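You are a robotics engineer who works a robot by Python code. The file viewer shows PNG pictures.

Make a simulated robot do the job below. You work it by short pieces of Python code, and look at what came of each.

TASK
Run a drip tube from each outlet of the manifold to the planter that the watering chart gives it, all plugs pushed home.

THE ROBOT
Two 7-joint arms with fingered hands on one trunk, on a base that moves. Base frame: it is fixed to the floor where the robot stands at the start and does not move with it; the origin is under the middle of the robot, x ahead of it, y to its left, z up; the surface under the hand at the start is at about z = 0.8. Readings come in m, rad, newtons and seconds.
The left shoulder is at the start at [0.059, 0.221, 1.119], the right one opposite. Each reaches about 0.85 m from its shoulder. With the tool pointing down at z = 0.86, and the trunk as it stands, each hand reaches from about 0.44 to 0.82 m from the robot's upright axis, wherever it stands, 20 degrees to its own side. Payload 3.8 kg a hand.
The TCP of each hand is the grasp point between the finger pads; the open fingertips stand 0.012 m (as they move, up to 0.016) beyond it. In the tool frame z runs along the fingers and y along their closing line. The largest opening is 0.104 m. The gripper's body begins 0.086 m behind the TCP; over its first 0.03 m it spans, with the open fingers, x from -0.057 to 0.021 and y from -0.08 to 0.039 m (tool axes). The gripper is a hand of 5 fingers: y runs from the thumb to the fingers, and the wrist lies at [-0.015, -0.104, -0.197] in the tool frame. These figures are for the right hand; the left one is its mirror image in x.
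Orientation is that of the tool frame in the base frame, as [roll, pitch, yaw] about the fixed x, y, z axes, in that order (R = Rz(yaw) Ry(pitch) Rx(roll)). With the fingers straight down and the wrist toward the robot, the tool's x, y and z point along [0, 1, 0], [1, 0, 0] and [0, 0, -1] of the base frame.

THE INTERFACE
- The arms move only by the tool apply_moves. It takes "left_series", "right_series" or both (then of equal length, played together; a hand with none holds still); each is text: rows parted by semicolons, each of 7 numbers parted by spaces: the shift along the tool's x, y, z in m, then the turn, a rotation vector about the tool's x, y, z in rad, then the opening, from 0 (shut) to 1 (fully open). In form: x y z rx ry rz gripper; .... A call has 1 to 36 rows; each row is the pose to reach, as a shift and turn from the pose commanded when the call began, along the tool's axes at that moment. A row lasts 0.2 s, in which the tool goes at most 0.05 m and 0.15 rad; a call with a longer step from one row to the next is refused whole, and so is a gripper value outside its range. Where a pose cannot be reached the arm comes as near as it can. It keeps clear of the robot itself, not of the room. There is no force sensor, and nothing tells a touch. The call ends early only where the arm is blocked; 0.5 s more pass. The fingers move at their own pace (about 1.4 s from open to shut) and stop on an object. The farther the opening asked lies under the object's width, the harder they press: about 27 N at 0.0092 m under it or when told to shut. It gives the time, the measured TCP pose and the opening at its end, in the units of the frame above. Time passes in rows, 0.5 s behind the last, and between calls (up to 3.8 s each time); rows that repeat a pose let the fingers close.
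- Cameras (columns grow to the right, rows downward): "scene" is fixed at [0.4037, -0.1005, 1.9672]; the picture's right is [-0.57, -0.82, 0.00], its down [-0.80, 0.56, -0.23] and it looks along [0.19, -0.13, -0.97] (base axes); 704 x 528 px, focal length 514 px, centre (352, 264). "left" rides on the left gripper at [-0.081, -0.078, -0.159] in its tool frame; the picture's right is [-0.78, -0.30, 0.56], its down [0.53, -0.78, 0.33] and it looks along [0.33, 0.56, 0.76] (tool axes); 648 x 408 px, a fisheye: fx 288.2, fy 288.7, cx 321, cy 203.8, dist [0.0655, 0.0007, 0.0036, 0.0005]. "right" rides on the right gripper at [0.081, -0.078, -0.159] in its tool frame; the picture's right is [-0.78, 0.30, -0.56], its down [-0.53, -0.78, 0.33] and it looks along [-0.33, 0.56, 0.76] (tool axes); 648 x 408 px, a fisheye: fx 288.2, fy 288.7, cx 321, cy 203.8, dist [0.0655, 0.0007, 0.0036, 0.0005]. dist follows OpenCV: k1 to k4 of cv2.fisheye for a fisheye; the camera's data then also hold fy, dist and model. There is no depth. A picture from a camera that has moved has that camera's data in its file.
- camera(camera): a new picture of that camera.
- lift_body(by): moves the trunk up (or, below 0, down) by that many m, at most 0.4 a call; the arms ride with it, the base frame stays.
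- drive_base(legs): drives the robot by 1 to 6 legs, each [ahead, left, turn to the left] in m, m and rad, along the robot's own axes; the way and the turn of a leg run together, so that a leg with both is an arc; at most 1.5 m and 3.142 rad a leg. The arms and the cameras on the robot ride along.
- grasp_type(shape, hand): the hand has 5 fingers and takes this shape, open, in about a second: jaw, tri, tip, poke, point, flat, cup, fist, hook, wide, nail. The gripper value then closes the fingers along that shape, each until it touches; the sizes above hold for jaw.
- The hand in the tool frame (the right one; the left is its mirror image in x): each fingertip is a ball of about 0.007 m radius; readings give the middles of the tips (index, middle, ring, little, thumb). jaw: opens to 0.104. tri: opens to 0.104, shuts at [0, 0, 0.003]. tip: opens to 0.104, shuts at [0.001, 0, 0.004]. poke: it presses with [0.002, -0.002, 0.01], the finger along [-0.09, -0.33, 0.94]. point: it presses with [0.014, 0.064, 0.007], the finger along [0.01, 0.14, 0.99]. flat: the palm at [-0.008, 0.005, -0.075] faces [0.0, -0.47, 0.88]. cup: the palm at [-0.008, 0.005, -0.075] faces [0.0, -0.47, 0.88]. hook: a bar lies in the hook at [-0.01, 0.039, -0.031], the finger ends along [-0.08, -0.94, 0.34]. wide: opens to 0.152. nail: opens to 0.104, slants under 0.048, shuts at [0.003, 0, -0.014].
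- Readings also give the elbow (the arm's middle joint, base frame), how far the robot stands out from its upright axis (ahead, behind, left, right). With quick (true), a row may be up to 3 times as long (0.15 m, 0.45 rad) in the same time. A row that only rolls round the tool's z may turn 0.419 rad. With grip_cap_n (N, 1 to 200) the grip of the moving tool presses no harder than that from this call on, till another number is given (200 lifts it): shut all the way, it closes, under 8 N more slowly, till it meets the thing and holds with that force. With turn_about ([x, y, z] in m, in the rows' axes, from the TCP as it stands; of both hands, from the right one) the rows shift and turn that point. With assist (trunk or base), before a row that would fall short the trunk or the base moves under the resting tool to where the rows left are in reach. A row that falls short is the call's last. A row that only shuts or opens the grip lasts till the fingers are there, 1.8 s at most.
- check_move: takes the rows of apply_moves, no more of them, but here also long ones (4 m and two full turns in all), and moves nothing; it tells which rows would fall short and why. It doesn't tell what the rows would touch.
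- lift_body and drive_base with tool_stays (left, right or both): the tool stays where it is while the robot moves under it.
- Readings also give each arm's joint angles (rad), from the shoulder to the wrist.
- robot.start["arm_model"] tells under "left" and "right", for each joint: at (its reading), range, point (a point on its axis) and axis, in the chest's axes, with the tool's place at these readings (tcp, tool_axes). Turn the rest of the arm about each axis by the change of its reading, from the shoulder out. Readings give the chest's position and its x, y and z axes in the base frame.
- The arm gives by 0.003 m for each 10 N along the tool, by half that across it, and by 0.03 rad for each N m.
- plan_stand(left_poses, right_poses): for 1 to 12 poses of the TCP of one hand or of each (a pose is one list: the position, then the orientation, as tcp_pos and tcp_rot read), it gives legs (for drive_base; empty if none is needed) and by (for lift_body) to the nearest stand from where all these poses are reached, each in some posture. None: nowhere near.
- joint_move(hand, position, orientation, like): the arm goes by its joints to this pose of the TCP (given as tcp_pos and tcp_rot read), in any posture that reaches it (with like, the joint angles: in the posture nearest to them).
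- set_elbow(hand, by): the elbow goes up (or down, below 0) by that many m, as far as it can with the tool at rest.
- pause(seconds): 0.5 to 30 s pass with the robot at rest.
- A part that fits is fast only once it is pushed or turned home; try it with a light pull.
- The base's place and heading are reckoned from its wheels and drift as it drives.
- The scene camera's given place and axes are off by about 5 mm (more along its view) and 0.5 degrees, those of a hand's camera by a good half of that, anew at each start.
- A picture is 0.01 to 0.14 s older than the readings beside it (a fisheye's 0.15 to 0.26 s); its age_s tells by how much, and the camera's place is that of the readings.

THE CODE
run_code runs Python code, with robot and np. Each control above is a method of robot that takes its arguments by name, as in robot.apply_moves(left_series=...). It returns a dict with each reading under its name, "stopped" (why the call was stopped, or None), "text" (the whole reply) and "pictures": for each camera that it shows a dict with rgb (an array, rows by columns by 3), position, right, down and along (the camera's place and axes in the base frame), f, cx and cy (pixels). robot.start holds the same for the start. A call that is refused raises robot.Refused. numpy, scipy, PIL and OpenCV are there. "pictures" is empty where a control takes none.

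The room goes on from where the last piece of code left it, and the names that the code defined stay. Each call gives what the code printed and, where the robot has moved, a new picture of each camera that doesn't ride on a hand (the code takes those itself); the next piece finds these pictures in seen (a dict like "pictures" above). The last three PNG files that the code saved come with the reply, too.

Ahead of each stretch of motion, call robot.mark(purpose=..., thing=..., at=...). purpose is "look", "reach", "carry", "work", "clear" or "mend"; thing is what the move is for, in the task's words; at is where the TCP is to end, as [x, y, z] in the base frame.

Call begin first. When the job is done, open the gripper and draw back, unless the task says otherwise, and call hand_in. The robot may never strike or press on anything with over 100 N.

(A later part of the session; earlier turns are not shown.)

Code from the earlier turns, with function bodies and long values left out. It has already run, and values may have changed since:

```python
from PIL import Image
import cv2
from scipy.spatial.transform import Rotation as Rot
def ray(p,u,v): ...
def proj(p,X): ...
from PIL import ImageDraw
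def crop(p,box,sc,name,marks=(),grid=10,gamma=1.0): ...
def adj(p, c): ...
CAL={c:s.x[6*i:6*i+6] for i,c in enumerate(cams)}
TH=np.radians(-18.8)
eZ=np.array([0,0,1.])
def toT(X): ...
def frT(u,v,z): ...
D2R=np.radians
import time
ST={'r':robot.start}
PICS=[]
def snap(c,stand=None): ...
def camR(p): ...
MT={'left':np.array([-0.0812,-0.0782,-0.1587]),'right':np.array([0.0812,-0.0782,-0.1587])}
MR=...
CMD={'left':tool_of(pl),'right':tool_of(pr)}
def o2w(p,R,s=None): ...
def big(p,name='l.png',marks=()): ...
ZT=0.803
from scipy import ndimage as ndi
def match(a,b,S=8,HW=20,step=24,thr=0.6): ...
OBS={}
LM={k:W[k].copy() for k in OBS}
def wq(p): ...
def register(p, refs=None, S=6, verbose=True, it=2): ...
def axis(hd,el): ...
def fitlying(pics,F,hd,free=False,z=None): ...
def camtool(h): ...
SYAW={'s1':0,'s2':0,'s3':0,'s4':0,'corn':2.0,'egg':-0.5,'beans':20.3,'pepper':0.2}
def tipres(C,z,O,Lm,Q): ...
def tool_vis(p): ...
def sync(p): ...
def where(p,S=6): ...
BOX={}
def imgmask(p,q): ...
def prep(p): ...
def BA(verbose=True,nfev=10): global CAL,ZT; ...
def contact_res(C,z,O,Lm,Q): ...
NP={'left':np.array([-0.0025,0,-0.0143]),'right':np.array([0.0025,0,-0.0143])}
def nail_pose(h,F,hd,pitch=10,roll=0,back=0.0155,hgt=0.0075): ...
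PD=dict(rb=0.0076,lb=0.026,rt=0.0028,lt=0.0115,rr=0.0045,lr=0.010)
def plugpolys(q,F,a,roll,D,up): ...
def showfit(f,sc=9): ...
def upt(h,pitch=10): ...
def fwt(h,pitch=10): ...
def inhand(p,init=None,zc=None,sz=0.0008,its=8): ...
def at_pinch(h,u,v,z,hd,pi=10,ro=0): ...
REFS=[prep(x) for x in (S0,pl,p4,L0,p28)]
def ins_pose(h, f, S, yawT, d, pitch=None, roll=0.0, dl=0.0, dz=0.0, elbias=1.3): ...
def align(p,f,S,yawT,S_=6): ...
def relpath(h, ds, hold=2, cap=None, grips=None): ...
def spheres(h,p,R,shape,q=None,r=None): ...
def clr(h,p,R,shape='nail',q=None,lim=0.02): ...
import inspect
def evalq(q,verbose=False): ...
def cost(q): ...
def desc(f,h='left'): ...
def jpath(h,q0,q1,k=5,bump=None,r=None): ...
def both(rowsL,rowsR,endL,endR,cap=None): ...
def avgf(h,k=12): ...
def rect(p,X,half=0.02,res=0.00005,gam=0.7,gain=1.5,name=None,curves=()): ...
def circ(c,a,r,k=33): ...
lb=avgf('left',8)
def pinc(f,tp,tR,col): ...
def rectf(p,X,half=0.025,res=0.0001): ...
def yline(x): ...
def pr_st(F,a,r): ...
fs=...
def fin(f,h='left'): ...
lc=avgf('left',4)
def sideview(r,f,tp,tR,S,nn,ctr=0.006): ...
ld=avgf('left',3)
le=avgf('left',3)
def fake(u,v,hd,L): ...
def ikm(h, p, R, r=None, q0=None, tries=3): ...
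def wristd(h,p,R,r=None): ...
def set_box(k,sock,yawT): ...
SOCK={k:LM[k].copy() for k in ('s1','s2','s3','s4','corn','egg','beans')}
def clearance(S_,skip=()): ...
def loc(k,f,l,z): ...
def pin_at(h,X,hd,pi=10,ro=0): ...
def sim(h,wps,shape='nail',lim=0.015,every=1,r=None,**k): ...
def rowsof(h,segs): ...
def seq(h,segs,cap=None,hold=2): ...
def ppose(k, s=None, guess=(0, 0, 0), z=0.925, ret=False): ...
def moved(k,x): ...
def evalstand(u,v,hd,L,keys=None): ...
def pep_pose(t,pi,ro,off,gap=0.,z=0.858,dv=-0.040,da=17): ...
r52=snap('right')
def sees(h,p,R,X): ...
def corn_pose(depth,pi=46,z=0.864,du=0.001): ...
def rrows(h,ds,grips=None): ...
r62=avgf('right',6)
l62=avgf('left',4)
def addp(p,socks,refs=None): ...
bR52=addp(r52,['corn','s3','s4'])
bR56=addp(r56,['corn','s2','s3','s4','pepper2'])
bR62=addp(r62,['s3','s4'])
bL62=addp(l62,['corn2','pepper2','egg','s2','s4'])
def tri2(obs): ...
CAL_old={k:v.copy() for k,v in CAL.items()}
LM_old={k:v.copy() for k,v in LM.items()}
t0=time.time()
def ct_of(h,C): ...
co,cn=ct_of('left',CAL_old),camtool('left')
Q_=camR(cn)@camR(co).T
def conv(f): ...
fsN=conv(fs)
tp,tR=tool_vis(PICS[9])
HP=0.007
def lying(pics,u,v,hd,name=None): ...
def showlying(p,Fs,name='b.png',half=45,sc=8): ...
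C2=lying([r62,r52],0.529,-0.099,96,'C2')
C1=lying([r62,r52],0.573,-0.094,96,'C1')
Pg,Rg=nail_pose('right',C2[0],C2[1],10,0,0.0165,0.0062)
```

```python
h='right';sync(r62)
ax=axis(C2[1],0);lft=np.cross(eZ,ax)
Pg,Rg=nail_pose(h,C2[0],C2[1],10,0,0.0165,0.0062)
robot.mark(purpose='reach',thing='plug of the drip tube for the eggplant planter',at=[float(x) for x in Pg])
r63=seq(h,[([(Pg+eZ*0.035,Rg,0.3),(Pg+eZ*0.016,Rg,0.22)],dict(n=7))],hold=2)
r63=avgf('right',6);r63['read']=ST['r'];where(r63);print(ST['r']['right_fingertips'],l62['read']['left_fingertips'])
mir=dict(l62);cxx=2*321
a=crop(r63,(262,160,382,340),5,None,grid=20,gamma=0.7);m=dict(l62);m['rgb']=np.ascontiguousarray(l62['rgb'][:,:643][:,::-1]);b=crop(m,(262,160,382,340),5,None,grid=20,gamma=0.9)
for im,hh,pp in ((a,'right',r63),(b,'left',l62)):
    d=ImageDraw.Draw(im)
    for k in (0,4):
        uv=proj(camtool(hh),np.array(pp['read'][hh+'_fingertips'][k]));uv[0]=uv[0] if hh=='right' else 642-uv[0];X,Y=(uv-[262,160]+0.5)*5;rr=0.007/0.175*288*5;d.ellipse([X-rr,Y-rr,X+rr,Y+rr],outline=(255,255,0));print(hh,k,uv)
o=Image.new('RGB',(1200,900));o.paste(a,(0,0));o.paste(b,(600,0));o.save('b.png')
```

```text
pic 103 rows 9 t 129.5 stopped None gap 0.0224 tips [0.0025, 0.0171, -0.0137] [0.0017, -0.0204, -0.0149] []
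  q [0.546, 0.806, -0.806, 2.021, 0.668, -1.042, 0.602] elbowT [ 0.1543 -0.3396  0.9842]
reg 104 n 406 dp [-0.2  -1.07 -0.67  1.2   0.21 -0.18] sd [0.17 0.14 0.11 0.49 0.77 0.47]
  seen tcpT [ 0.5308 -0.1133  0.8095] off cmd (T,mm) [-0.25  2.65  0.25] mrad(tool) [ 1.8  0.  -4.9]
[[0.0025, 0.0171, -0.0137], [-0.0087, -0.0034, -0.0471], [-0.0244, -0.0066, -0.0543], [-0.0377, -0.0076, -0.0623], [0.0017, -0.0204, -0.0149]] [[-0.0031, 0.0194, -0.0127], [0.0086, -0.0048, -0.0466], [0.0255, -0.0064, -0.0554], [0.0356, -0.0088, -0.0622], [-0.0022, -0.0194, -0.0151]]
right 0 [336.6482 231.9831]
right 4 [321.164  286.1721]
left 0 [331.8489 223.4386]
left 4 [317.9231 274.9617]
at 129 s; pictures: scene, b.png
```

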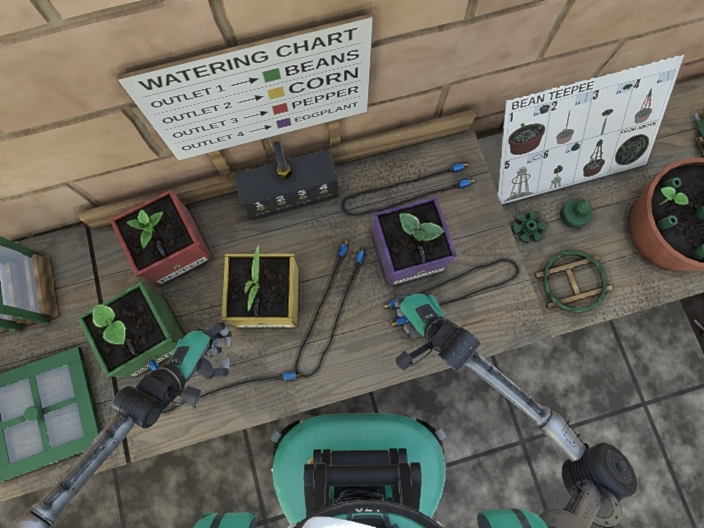

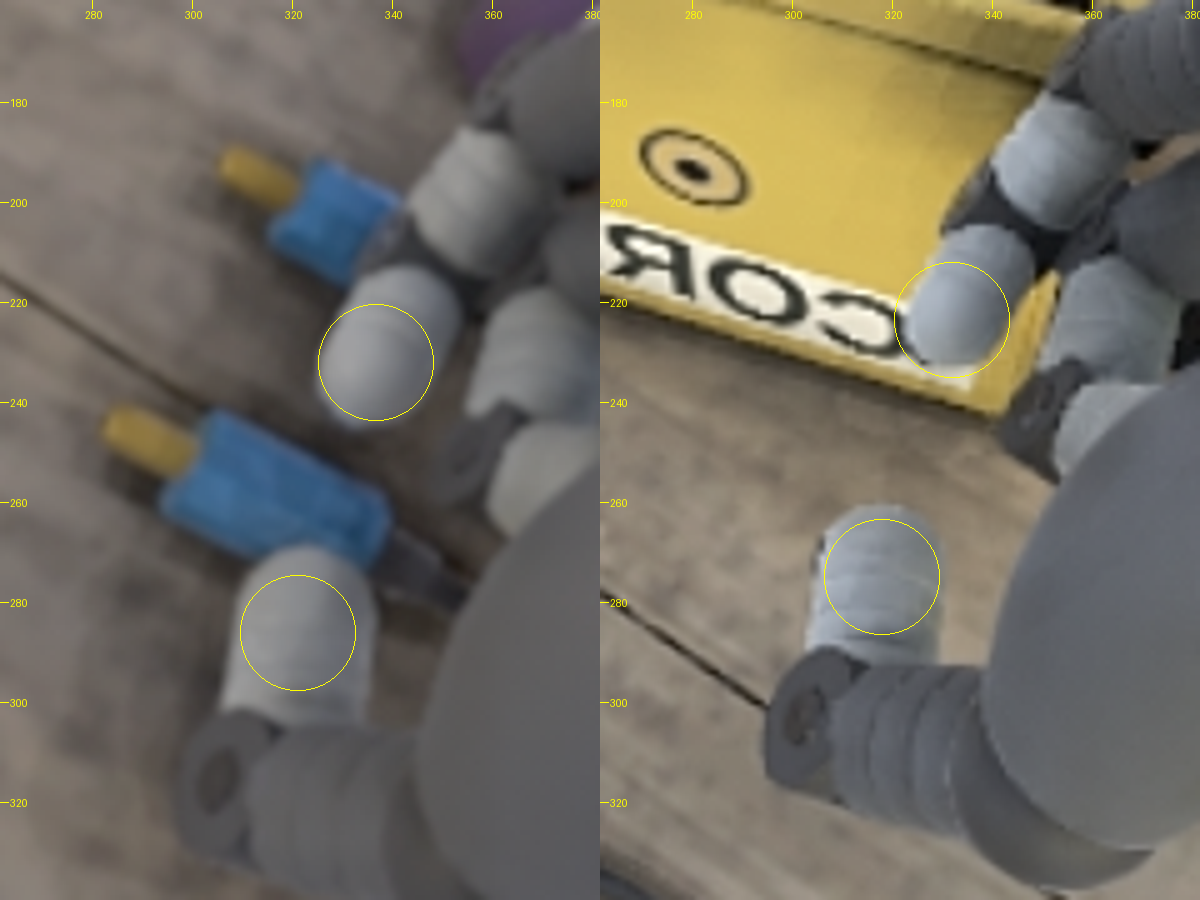

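```python
sync(r63)
Pg,Rg=nail_pose(h,C2[0],C2[1],10,0,0.0165,0.0056)
r64=seq(h,[([(Pg+eZ*0.008,Rg,0.22),(Pg,Rg,0.22)],dict(n=3,ease=False)),0.22,0.0,0.0,([(Pg+eZ*0.024,Rg,0.)],dict(n=3,ease=False))],cap=5,hold=1)
l64=snap('left');crop(r64,(262,180,382,320),6,'b.png',grid=20,gamma=0.7);crop(l64,(480,90,600,190),8,'c.png',grid=20,gamma=0.8)
```

```text
pic 105 rows 10 t 132.3 stopped None gap 0.0106 tips [0.0028, 0.01, -0.0138] [0.0026, -0.0138, -0.0157] []
  q [0.545, 0.813, -0.792, 2.033, 0.679, -1.049, 0.609] elbowT [ 0.1544 -0.342   0.9839]
at 132 s; pictures: scene, b.png, c.png
```

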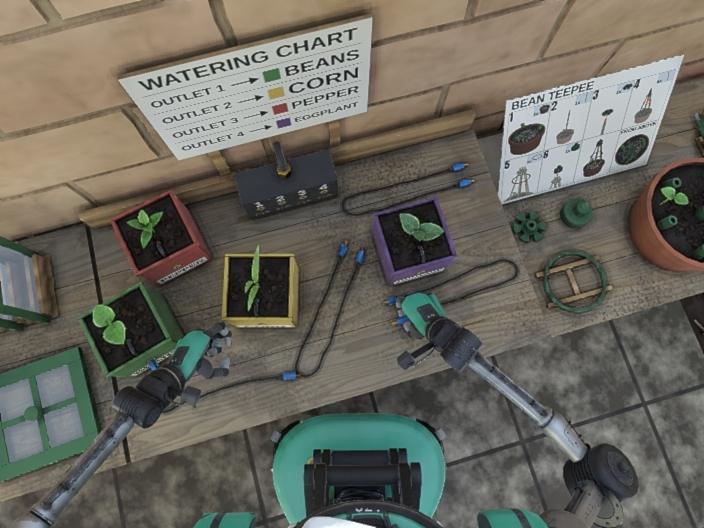

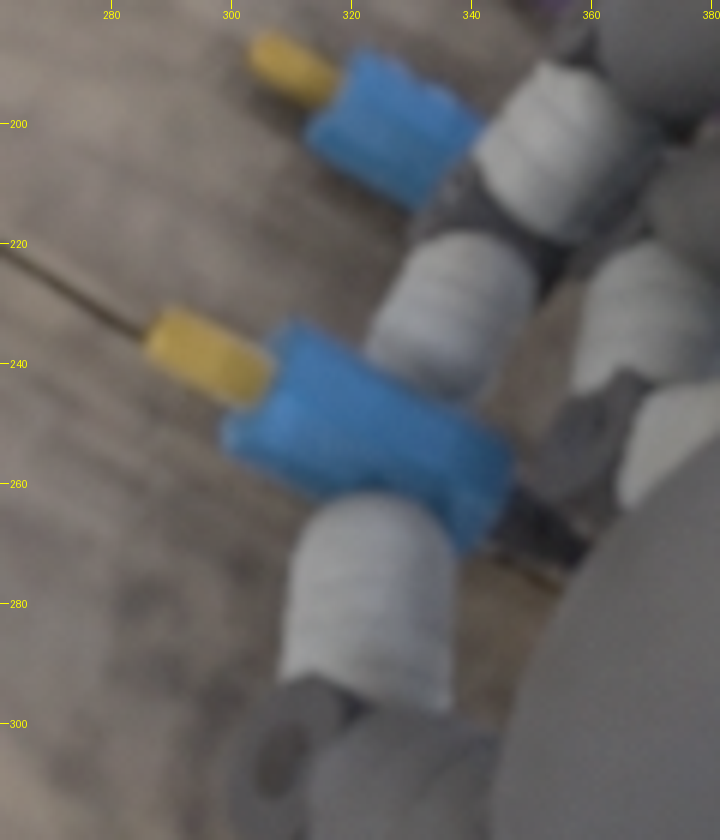

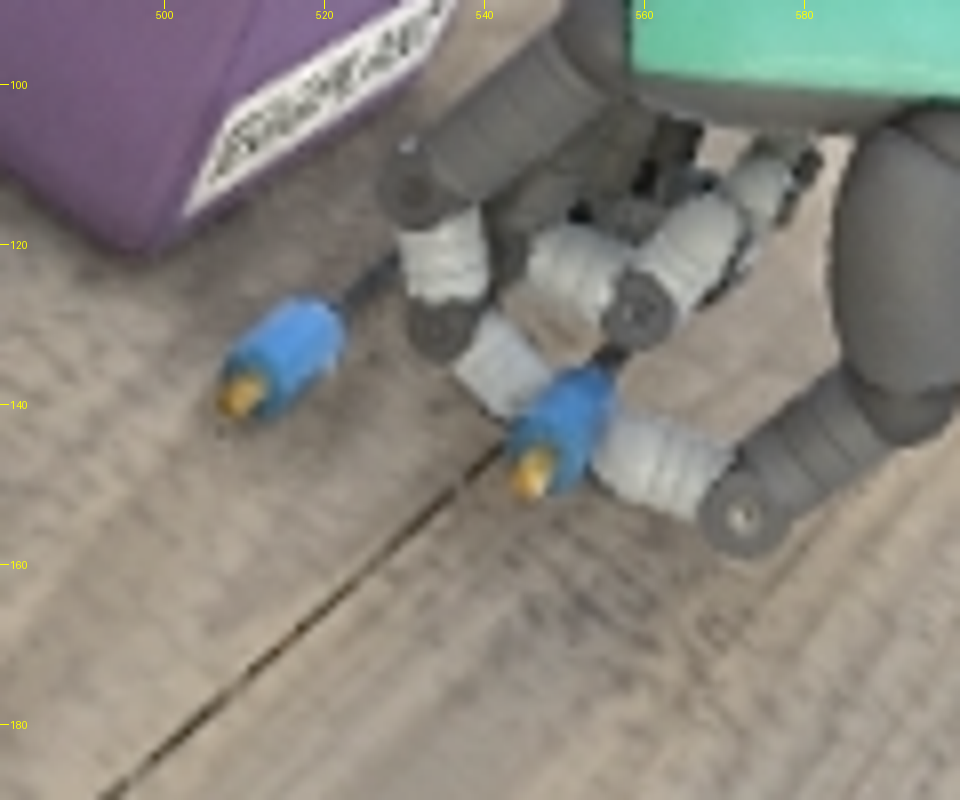

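```python
PD.update({k:float(fs['D'][k]) for k in ('rb','lb','rt','lt')});PD['lb']=0.0255
def thumbmask(p,h):
    a=cv2.GaussianBlur(p['rgb'].astype(np.float32),(0,0),0.6);c=(a[...,2]-a[...,0])/(a.sum(2)+60)
    z=np.zeros(a.shape[:2],np.uint8);poly=np.array([(306,262),(310,248),(320,244),(332,247),(338,258),(340,300),(304,300)])
    if h=='right': poly=np.array([(306,272),(311,258),(324,254),(336,258),(341,272),(342,310),(304,310)])
    cv2.fillPoly(z,[poly],1)
    m=(z>0)&(c<0.11)&(c>-0.045)
    m=ndi.binary_opening(m,iterations=2)
    return ndi.binary_dilation(m,iterations=3)
def Bof(h): return np.stack([fwt(h),np.cross(upt(h),fwt(h)),upt(h)])
def seat0(h,back=0.0165,l=0.002,u=0.002,el=6):
    B=Bof(h);a=B.T@np.array([np.cos(D2R(el)),0,np.sin(D2R(el))]);return dict(F=NP[h]+B.T@np.array([0,l if h=='right' else -l,u])+a*back,a=a,roll=0.)
fr=inhand(r64,seat0(h),zc=NP[h]@upt(h)+0.002,sz=0.0005);showfit(fr).save('c.png')
ne=axis(TH+D2R(SYAW['egg']),0);Se=SOCK['egg']
P1,R1=ins_pose(h,fr,Se,SYAW['egg'],0.022,elbias=0.5)
wR=[at_pinch(h,0.535,-0.135,0.855,70,8)+(0,),at_pinch(h,0.548,-0.16,0.862,35,6)+(0,),(P1,R1,0)]
sim(h,wR,'nail0',lim=0.02,every=2)
```

```text
inhand 105: pinch->axis(l,u) [2.1 2.1] back 18.4 yaw 0.6 el 4.6 roll -0 tip(f,l,u) [29.6  2.5  4.5] cost 0.133
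rows 16 every row is in reach
0 [ 0.531 -0.119  0.836] [ 0.54  0.81 -0.78  2.06  0.63 -1.1   0.68] 0.0 {}
2 [ 0.533 -0.126  0.847] [ 0.52  0.78 -0.76  2.11  0.49 -1.22  0.88] 0.0 {}
4 [ 0.535 -0.135  0.855] [ 0.52  0.72 -0.76  2.13  0.34 -1.39  1.07] 0.0 {}
6 [ 0.54  -0.146  0.859] [ 0.54  0.63 -0.76  2.1   0.2  -1.58  1.25] 0.0 {}
8 [ 0.546 -0.157  0.862] [ 0.58  0.53 -0.77  2.03  0.09 -1.76  1.41] 0.0 {}
10 [ 0.552 -0.165  0.862] [ 0.61  0.43 -0.77  1.94 -0.   -1.91  1.56] 0.0 {}
12 [ 0.557 -0.172  0.862] [ 0.56  0.24 -0.65  1.83 -0.22 -2.01  1.57] 0.0 {}
14 [ 0.561 -0.176  0.862] [ 0.49  0.   -0.47  1.74 -0.54 -2.01  1.48] 0.0 {}
15 [ 0.563 -0.177  0.862] [ 0.49 -0.06 -0.42  1.7  -0.62 -2.01  1.49] 0.0 {}
at 132 s; pictures: scene, c.png
```

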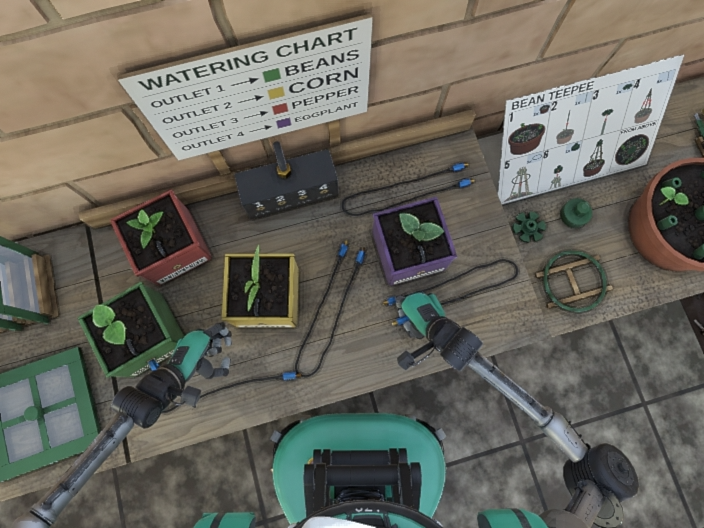

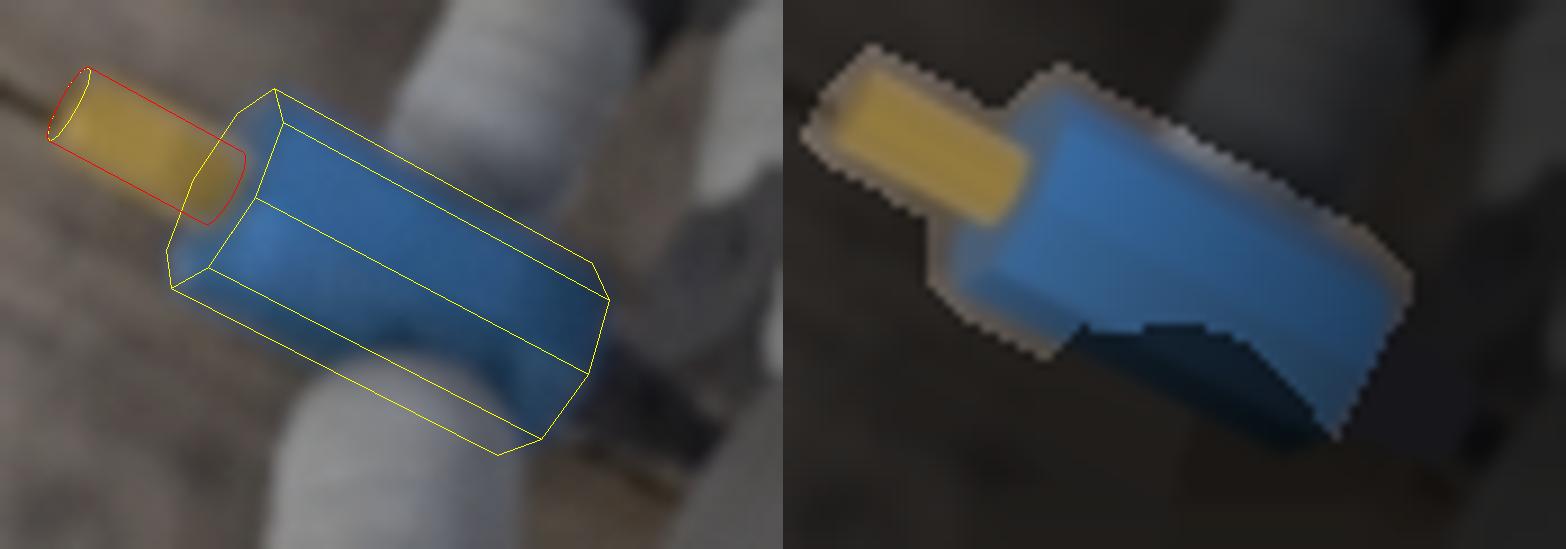

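```python
P1,R1=ins_pose(h,fr,Se,SYAW['egg'],0.022,roll=15,elbias=0.5)
wR=[at_pinch(h,0.535,-0.135,0.855,70,8,4)+(0,),at_pinch(h,0.548,-0.16,0.862,35,6,10)+(0,),(P1,R1,0)]
sim(h,wR+[(P1+ne*0.05,R1,0)],'nail0',lim=0.012,every=3)
robot.mark(purpose='carry',thing='plug of the drip tube to the eggplant planter',at=[float(x) for x in P1])
r65=seq(h,[(wR,{})],cap=22,hold=2)
r65=avgf('right',6);r65['read']=ST['r'];where(r65);l65=avgf('left',10);register(l65)
fr=inhand(r65,fr,zc=NP[h]@upt(h)+0.002,sz=0.001);showfit(fr).save('c.png');e=align(r65,fr,Se,SYAW['egg']);tp,tR=tool_vis(r65)
def sideview(r,f,tp,tR,S,nn,ctr=0.006,half=0.02,gain=1.5):
    kw=dict(half=half,res=half/400,gain=gain,gam=0.9);a=rect(r,S-nn*ctr,**kw);b=rect(r,S-nn*ctr,curves=[(circ(S,nn,0.009),(255,0,0)),(circ(S,nn,0.003),(255,0,0)),(np.array([S,S-nn*0.04]),(255,0,0))]+(pinc(f,tp,tR,(255,255,0)) if f else []),**kw)
    o=Image.new('RGB',(1600,800));o.paste(a,(0,0));o.paste(b,(800,0));o.save('b.png')
sideview(l65,fr,tp,tR,Se,ne,0.02,0.035,1.1)
```

```text
rows 18 every row is in reach
0 [ 0.531 -0.119  0.836] [ 0.55  0.81 -0.78  2.05  0.64 -1.1   0.68] 0.0 {}
3 [ 0.534 -0.13   0.851] [ 0.56  0.75 -0.76  2.09  0.49 -1.32  0.94] 0.0 {}
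6 [ 0.539 -0.145  0.859] [ 0.59  0.64 -0.75  2.06  0.37 -1.58  1.21] 0.0 {}
9 [ 0.548 -0.16   0.862] [ 0.64  0.51 -0.72  1.96  0.28 -1.82  1.46] 0.0 {}
12 [ 0.554 -0.172  0.862] [ 0.65  0.41 -0.67  1.86  0.22 -1.97  1.7 ] 0.0 {}
15 [ 0.565 -0.177  0.862] [ 0.84  0.47 -0.84  1.73  0.45 -2.01  2.09] 0.0 {}
17 [ 0.613 -0.177  0.862] [ 0.94  0.36 -0.86  1.5   0.43 -1.94  2.03] 0.0 {'egg': (-11.5, 16)}
pic 107 rows 18 t 136.0 stopped None gap 0.0075 tips [0.0025, 0.0104, -0.0129] [0.0037, -0.0126, -0.0158] []
  q [0.817, 0.456, -0.82, 1.733, 0.428, -2.011, 2.086] elbowT [ 0.2591 -0.2754  0.981 ]
reg 108 n 60 dp [ 0.08  1.23  0.06 -1.07 -0.98 -0.33] sd [0.5  0.48 0.44 2.   1.69 1.7 ]
  seen tcpT [ 0.562  -0.1725  0.8463] off cmd (T,mm) [-0.07  0.43 -1.19] mrad(tool) [0.8 3.6 2.2]
reg 109 n 505 dp [0.81 0.17 1.53 0.39 0.38 0.57] sd [0.13 0.22 0.19 0.53 0.37 0.27]
  inhand 108: pinch->axis(l,u) [1.9 1. ] back 18.1 yaw 4.0 el 4.3 roll 2 tip(f,l,u) [29.3  4.   3.2] cost 0.150
reg 108 n 60 dp [ 0.08  1.23  0.06 -1.07 -0.97 -0.33] sd [0.5  0.48 0.44 2.   1.69 1.71]
  pin end (fwd,left,up) mm [-22.58   2.14  -1.95] yaw 3.0 el 1.3 | hand off cmd [-0.07  0.43 -1.19] [ 1. -3. -3.]
at 136 s; pictures: scene, c.png, b.png
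```

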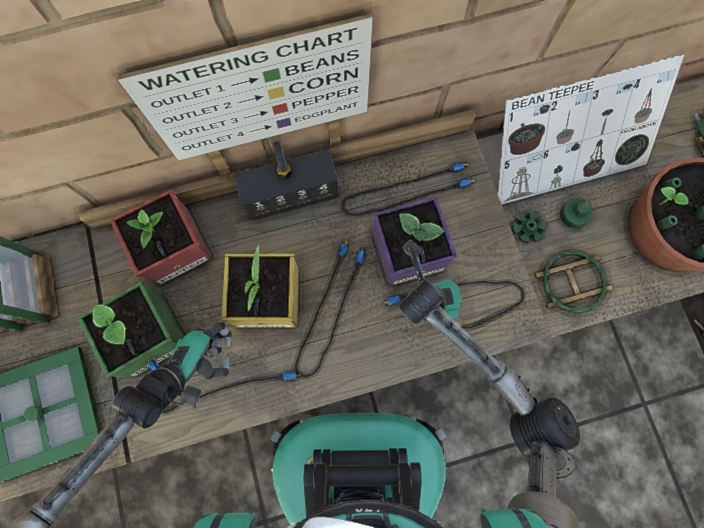

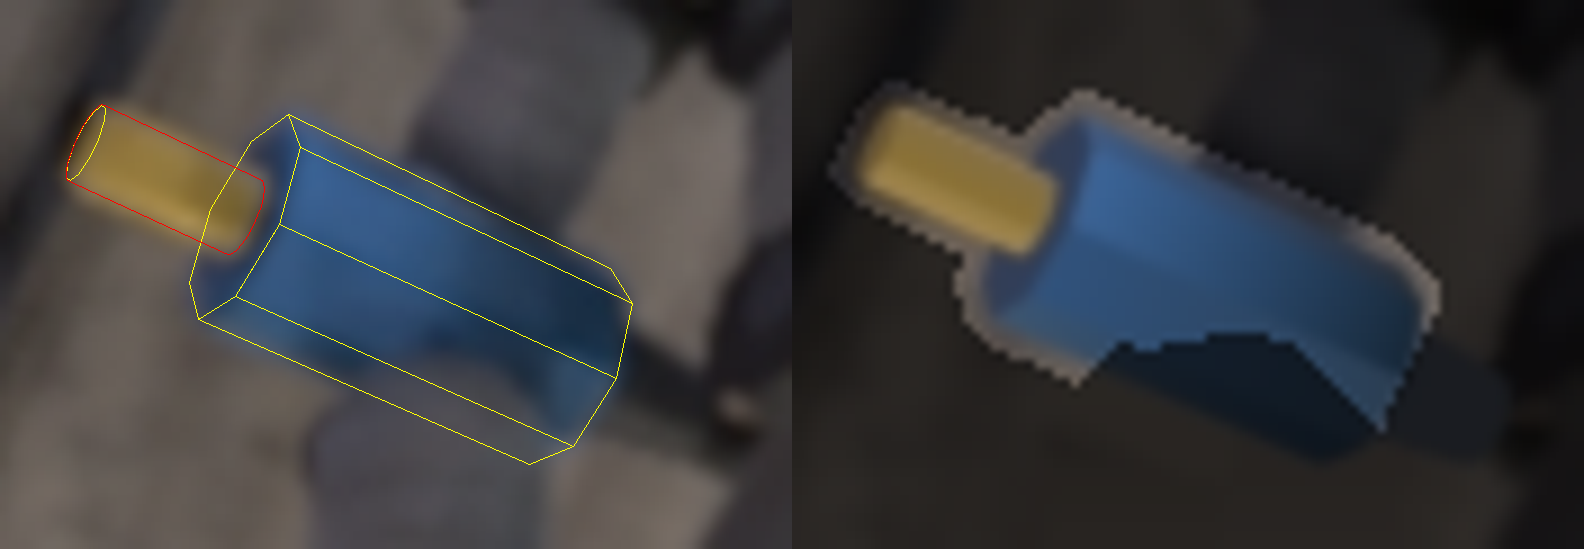

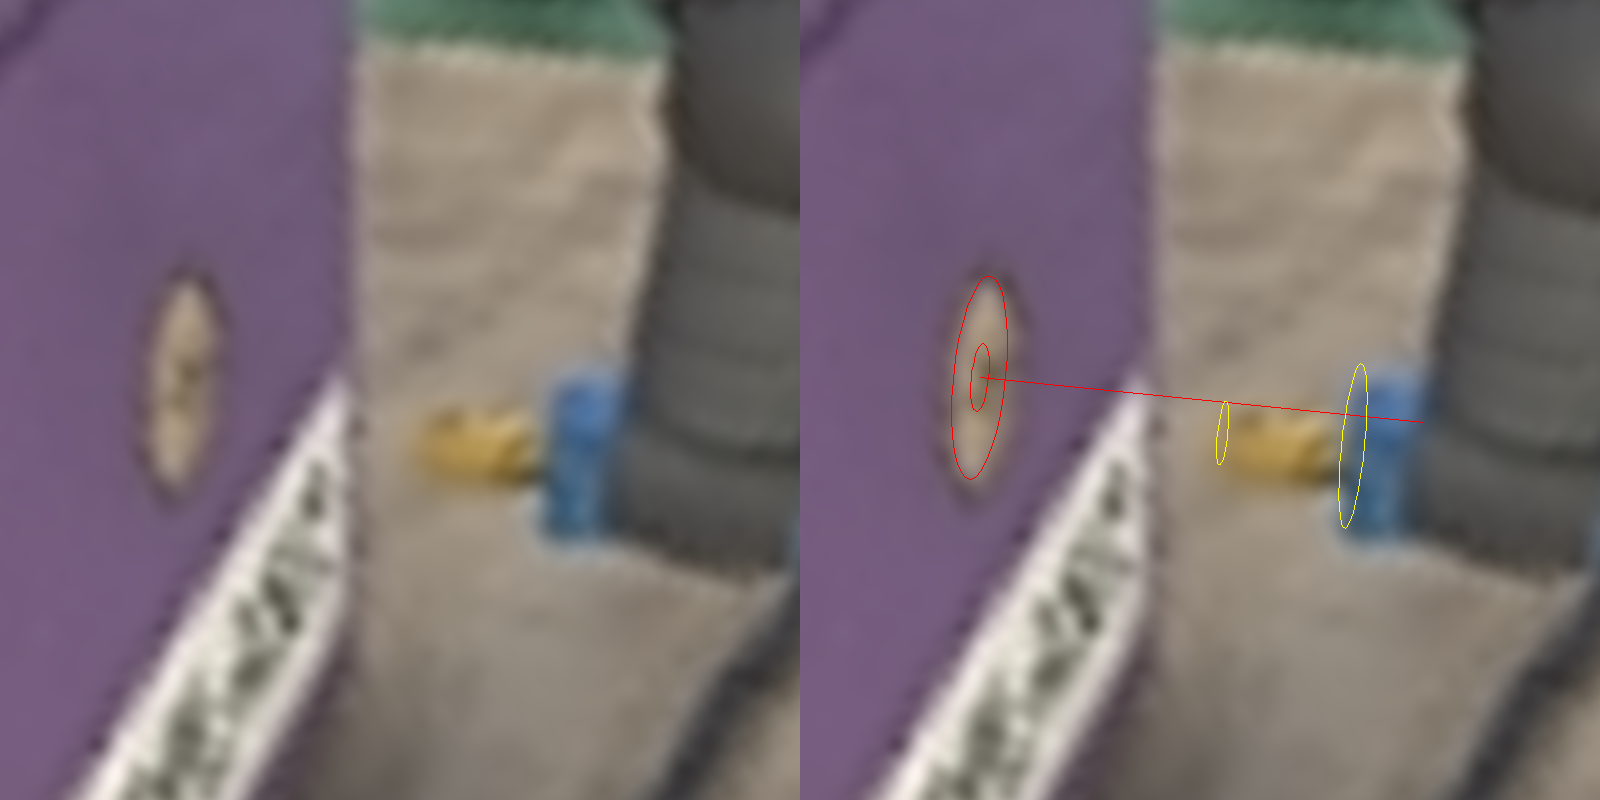

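```python
REFS+= [bR62,bR52,bL62,bR56]
def shift_los(f,h,dz):
    # move a fit along the own camera's line of sight so that its height in the world changes by dz
    g=dict(f);d=camtool(h)['position']-f['tip'];d/=np.linalg.norm(d);w=o2w(*CMD[h])[1]@d;g['F']=f['F']+d*dz/w[2];return fin(g,h)
frs=shift_los(fr,h,-0.00035);e=align(r65,frs,Se,SYAW['egg']);sync(r65)
P1,R1=ins_pose(h,frs,Se,SYAW['egg'],0.004,roll=15,elbias=0.7)
robot.mark(purpose='carry',thing='plug of the drip tube to the eggplant planter',at=[float(x) for x in P1])
r66=seq(h,[([(P1,R1,0)],dict(vmax=0.007))],hold=3)
r66=avgf('right',3);e=align(r66,frs,Se,SYAW['egg']);l66=avgf('left',10);register(l66);tp,tR=tool_vis(r66);sideview(l66,frs,tp,tR,Se,ne,0.008,0.025,1.2)
```

```text
reg 108 n 104 dp [ 0.19  1.44  0.29 -0.97 -1.11 -0.27] sd [0.5  0.47 0.43 1.97 1.64 1.59]
  pin end (fwd,left,up) mm [-22.87   2.13  -2.5 ] yaw 3.0 el 1.3 | hand off cmd [-0.29  0.48 -1.4 ] [ 1.  -3.1 -2.9]
pic 110 rows 7 t 137.5 stopped None gap 0.0075 tips [0.0025, 0.0104, -0.0129] [0.0037, -0.0126, -0.0158] []
  q [0.885, 0.419, -0.846, 1.637, 0.456, -2.011, 2.126] elbowT [ 0.2728 -0.2715  0.9905]
reg 111 n 80 dp [ 1.49  1.56 -0.15 -2.02  1.2  -0.77] sd [0.51 0.56 0.52 1.85 1.77 1.36]
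  pin end (fwd,left,up) mm [-5.73 -1.02  0.75] yaw -0.4 el 0.8 | hand off cmd [-1.7  -0.88  0.71] [ 3.4 -1.6 -3.1]
reg 112 n 921 dp [0.93 0.45 1.75 0.17 0.6  0.27] sd [0.12 0.18 0.15 0.46 0.32 0.23]
at 138 s; pictures: scene, b.png
```

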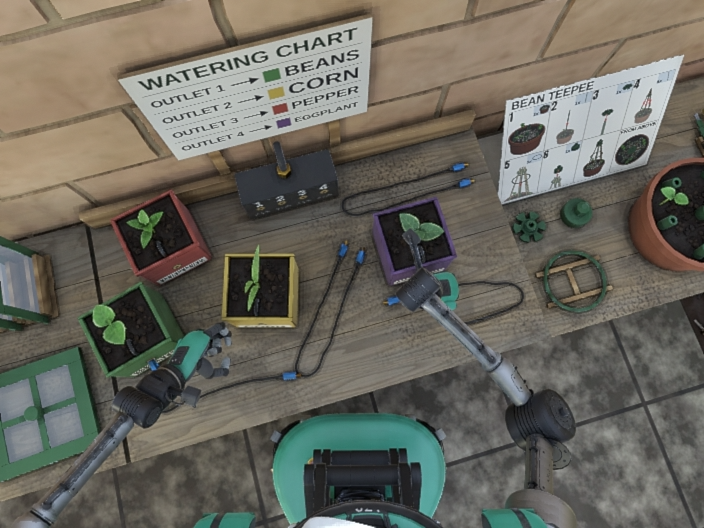

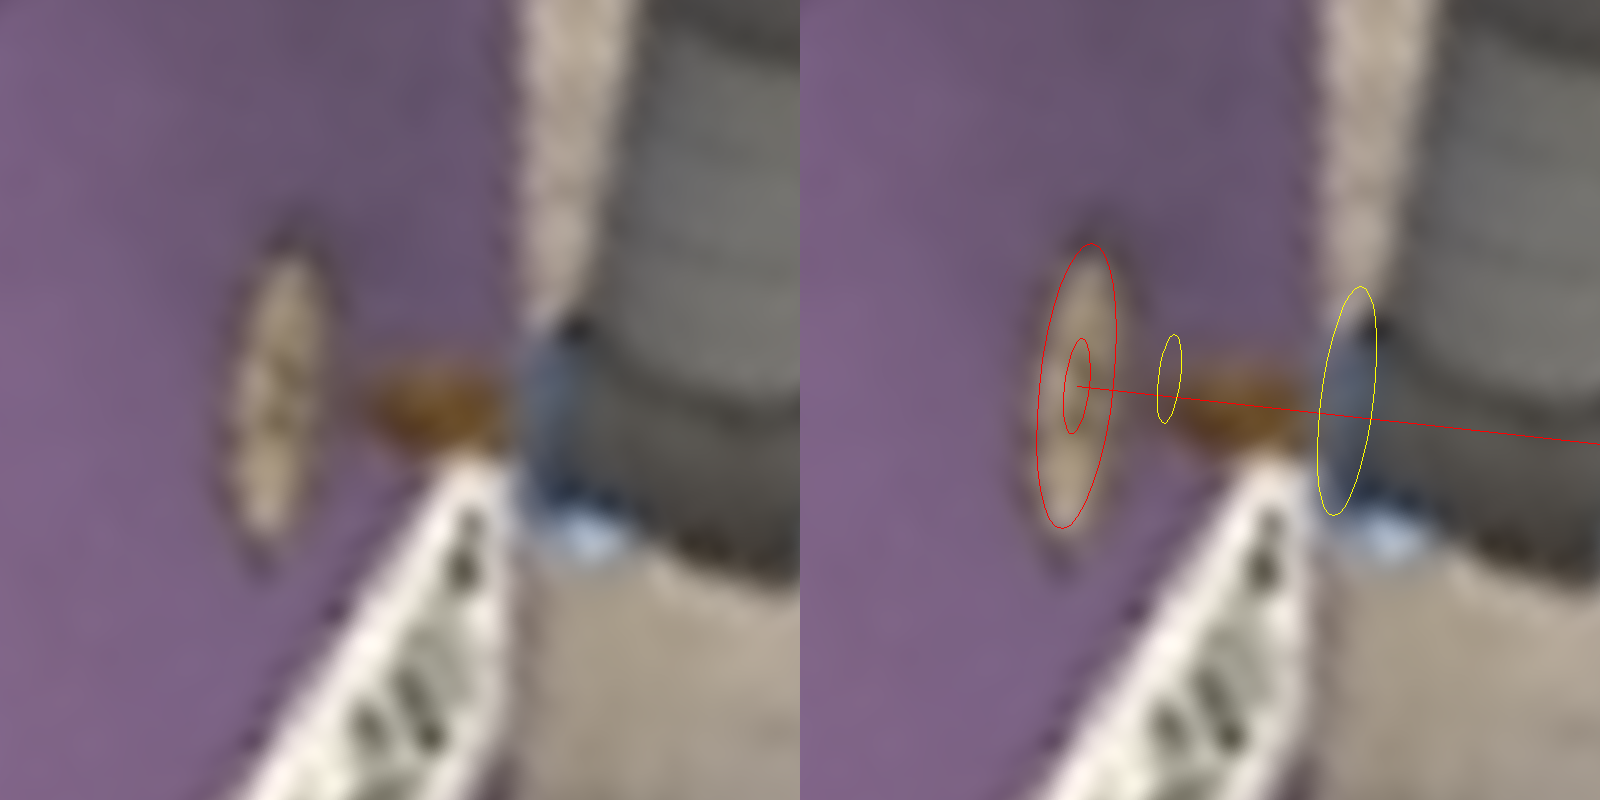

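```python
bR65=prep(r65);bR63=prep(r63);keepR=list(REFS)
REFS[:]=[bR65];e1=align(r66,frs,Se,SYAW['egg'])
REFS[:]=keepR+[bR63];e2=align(r66,frs,Se,SYAW['egg'])
REFS[:]=keepR
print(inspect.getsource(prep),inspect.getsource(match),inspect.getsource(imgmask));big(r66,'r.png')
```

```text
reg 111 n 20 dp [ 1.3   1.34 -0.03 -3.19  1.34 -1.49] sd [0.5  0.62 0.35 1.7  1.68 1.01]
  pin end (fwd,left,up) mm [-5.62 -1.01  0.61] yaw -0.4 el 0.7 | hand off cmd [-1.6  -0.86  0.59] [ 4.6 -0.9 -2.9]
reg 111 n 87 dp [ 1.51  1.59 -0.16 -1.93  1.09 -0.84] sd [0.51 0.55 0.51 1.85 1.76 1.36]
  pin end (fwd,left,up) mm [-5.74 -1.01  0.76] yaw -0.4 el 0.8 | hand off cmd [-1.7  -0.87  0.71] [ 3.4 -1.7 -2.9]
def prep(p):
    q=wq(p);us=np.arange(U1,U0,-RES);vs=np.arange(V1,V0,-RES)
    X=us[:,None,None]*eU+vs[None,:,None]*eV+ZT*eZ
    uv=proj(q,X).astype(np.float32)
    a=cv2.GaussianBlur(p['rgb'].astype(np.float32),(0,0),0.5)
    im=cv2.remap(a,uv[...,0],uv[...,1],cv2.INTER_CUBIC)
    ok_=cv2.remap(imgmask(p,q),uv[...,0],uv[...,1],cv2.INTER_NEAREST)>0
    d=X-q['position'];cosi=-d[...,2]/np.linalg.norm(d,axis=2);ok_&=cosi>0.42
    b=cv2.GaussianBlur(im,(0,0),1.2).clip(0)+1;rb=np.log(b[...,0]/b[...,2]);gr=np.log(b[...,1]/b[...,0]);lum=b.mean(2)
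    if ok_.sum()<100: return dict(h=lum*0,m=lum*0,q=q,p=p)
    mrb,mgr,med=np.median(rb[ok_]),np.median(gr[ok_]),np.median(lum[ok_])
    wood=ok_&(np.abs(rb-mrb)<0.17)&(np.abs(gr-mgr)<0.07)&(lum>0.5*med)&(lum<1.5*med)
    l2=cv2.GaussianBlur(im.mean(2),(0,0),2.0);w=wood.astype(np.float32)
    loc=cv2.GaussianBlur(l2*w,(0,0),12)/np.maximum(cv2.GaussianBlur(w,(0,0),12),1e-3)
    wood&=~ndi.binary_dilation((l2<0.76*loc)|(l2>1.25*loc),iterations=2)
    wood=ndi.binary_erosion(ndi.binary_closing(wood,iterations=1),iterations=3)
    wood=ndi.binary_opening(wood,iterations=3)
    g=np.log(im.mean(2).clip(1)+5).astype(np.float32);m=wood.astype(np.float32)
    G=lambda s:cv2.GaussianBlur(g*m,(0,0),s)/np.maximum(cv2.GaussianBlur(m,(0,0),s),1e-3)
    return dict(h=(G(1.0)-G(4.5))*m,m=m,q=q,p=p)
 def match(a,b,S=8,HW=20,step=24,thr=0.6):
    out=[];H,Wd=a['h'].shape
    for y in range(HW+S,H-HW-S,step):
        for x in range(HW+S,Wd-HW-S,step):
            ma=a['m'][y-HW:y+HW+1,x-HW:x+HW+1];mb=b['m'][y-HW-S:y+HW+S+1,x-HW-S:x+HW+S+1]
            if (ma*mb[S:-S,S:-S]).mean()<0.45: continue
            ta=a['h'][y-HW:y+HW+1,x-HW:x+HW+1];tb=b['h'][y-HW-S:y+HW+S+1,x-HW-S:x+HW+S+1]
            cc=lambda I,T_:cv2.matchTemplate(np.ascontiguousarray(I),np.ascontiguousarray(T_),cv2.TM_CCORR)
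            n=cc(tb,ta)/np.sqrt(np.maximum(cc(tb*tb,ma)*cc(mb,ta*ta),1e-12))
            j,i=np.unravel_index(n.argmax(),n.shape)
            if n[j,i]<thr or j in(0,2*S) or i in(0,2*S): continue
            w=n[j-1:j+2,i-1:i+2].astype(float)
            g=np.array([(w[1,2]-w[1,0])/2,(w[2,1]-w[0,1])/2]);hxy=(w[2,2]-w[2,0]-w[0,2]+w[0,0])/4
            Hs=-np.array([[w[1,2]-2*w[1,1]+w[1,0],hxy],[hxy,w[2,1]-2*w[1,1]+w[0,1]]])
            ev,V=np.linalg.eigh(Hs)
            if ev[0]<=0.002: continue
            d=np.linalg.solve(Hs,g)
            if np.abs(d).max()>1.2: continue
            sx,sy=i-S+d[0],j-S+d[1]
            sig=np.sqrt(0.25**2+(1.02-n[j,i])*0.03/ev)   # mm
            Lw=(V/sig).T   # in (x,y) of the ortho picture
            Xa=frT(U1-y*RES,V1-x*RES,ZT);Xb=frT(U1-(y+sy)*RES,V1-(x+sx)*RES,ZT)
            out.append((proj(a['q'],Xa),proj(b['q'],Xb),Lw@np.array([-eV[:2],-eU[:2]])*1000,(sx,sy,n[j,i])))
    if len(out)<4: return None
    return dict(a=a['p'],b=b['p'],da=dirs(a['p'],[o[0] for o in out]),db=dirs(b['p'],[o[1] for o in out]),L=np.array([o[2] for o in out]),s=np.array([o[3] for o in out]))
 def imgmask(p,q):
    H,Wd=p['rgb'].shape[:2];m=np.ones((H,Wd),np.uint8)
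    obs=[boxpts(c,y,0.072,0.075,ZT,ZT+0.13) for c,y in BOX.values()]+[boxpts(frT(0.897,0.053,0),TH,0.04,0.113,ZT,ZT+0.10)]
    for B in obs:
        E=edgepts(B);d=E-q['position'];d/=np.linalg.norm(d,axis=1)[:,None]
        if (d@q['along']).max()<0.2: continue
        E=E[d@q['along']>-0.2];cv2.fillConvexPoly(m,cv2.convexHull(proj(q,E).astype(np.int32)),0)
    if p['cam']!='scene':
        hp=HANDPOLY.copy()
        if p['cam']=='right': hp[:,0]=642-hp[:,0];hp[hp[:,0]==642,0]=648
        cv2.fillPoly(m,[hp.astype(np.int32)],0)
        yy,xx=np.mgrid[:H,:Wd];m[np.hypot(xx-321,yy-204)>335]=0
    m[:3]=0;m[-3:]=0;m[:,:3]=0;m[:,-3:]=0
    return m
at 138 s; pictures: r.png
```

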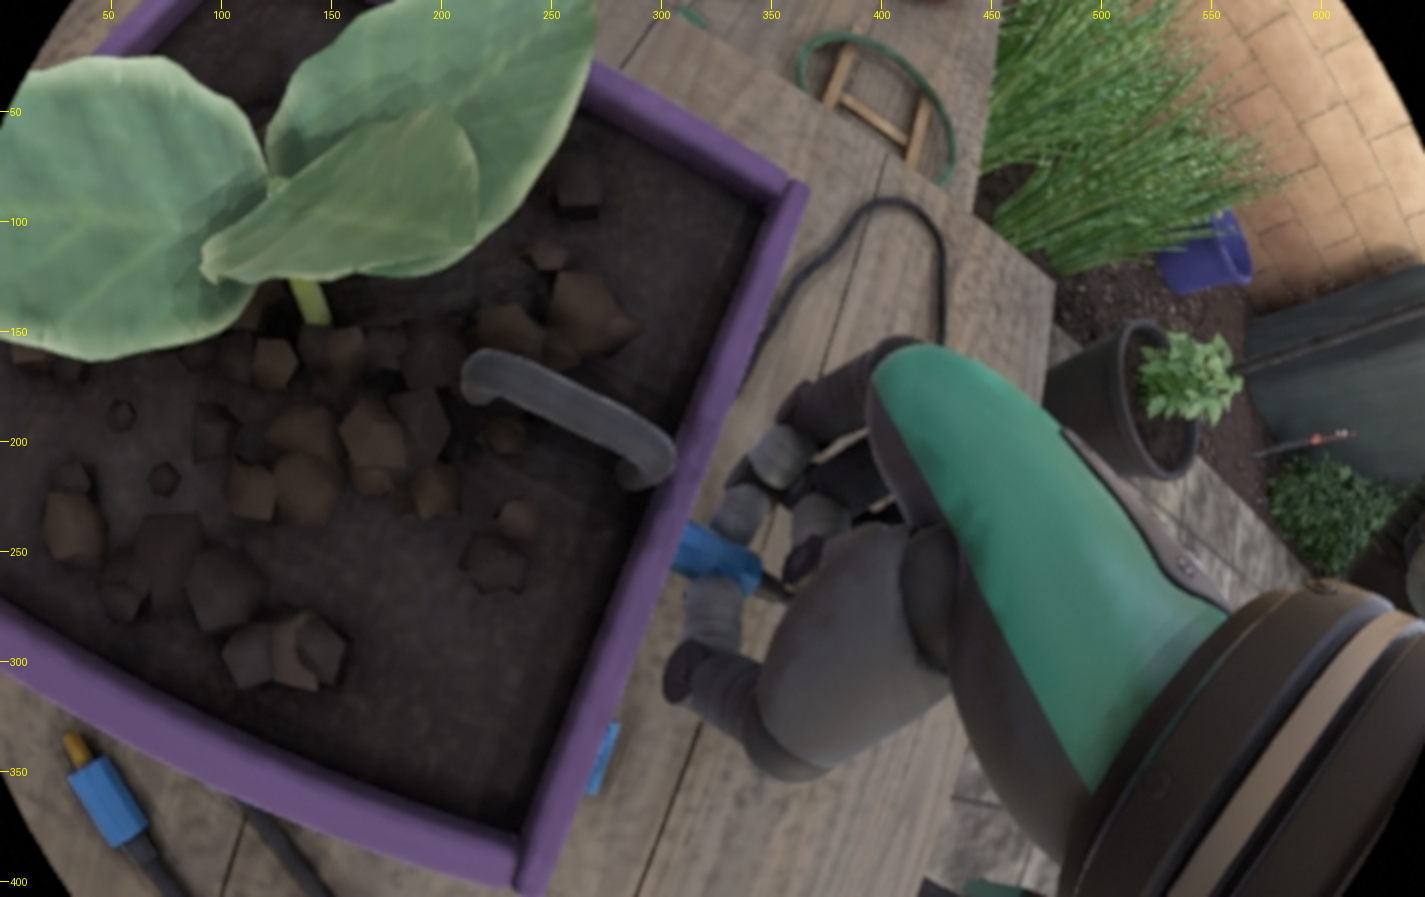

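```python
le_=np.cross(eZ,ne);c=le_*0.00115+eZ*0.0003
robot.mark(purpose='work',thing='push the plug home in the eggplant planter',at=[float(x) for x in P1+ne*0.02])
r67=relpath(h,[c+ne*x for x in (0.0015,0.0035,0.0055,0.0075,0.0095,0.0110)],hold=2)
r67=avgf('right',2);e=align(r67,frs,Se,SYAW['egg']);l67=avgf('left',10);register(l67);tp,tR=tool_vis(r67);sideview(l67,frs,tp,tR,Se,ne,0.008,0.025,1.2);ppose('egg');print(ST['r']['right_fingertips'])
```

```text
pic 113 rows 8 t 139.5 stopped None gap 0.0072 tips [0.003, 0.0108, -0.0137] [0.0022, -0.0125, -0.0152] []
  q [0.909, 0.389, -0.852, 1.58, 0.447, -1.995, 2.114] elbowT [ 0.2845 -0.2662  0.9911]
reg 114 n 79 dp [ 0.89  1.35  0.24 -1.28 -0.35 -0.65] sd [0.54 0.59 0.62 1.95 1.77 1.79]
  pin end (fwd,left,up) mm [6.57 1.04 1.16] yaw -0.4 el 0.8 | hand off cmd [-0.39  0.04  0.79] [ 3.7 -2.6 -2.9]
reg 115 n 930 dp [ 1.06  0.18  1.92 -0.16  0.68  0.41] sd [0.11 0.18 0.15 0.45 0.32 0.23]
  egg: shift u -0.1 v 0.1 mm (|0.1|) turn 0.1 cost 0.54
[[0.003, 0.0108, -0.0137], [-0.0088, -0.0016, -0.0586], [-0.0243, -0.0037, -0.066], [-0.0372, -0.0061, -0.0713], [0.0022, -0.0125, -0.0152]]
at 140 s; pictures: scene, b.png
```

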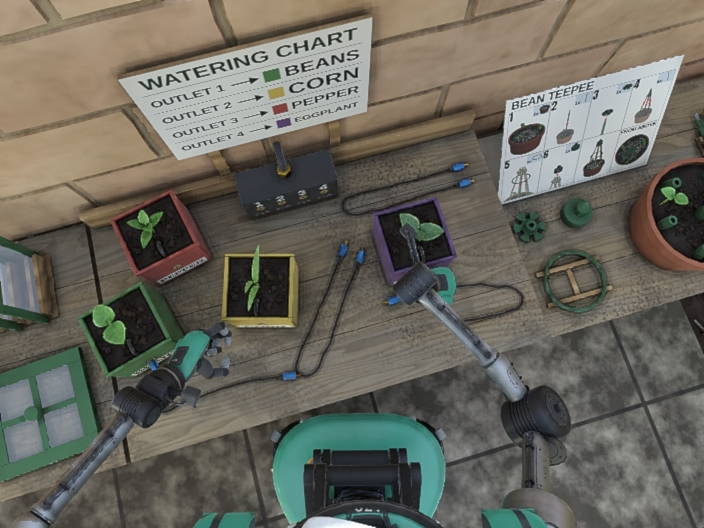

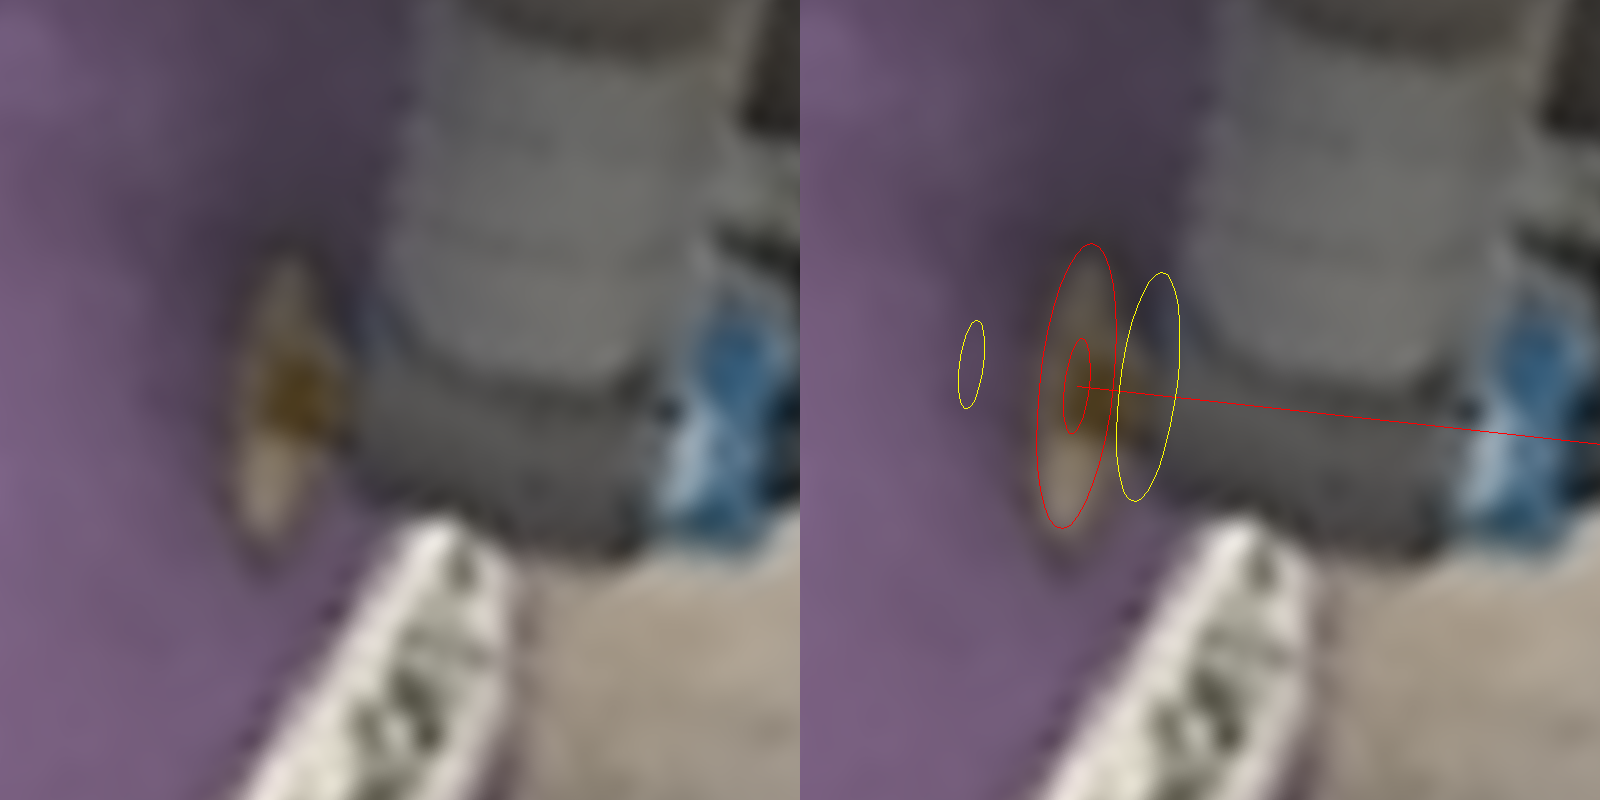

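```python
register(r64,verbose=False);register(l64,verbose=False);tp,tR=tool_vis(r64)
def ontoolx(uv,x):
    c,d=ray(wq(l64),*uv);c=tR.T@(c-tp);d=tR.T@d;return c+d*(x-c[0])/d[0]
for nm,uv,x in (('PIP',(531,113),0.014),('DIP',(535,130.3),0.011),('thumbIP',(572.5,153.8),0.012),('mid DIP',(559,128.5),-0.002),('idx tip',(543,136),0.003)): print(nm,np.round(ontoolx(uv,x),4))
keep=BOX['egg']
for back in (0,0.01,0.015,0.02,0.025):
    set_box('egg',Se+ne*back,SYAW['egg']);s=''
    for sk in (0,8,15):
        Pg,Rg=nail_pose('right',C1[0],C1[1],10,0,0.0165,0.006);c=Pg+Rg@NP['right'];Rg=Rot.from_rotvec([0,0,D2R(sk)]).as_matrix()@Rg;Pg=c-Rg@NP['right']
        o=clearance(spheres('right',Pg,Rg,'nail'));s+=f" skew {sk}: {o['egg'].min()*1000:.1f} ({o['egg'].argmin()})"
    print(back,s)
BOX['egg']=keep
```

```text
PIP [ 0.014   0.0439 -0.0381]
DIP [ 0.011   0.0266 -0.0185]
thumbIP [ 0.012  -0.0359 -0.0232]
mid DIP [-0.002  -0.0004 -0.037 ]
idx tip [ 0.003   0.0128 -0.0153]
0  skew 0: -9.9 (2) skew 8: -5.7 (9) skew 15: -10.7 (9)
0.01  skew 0: -6.8 (2) skew 8: -1.7 (2) skew 15: -0.7 (9)
0.015  skew 0: -1.9 (2) skew 8: 1.7 (2) skew 15: 4.3 (9)
0.02  skew 0: 3.1 (2) skew 8: 6.0 (2) skew 15: 9.3 (9)
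0.025  skew 0: 8.1 (2) skew 8: 10.5 (2) skew 15: 14.3 (9)
at 140 s; pictures: none, as the robot has not moved
```

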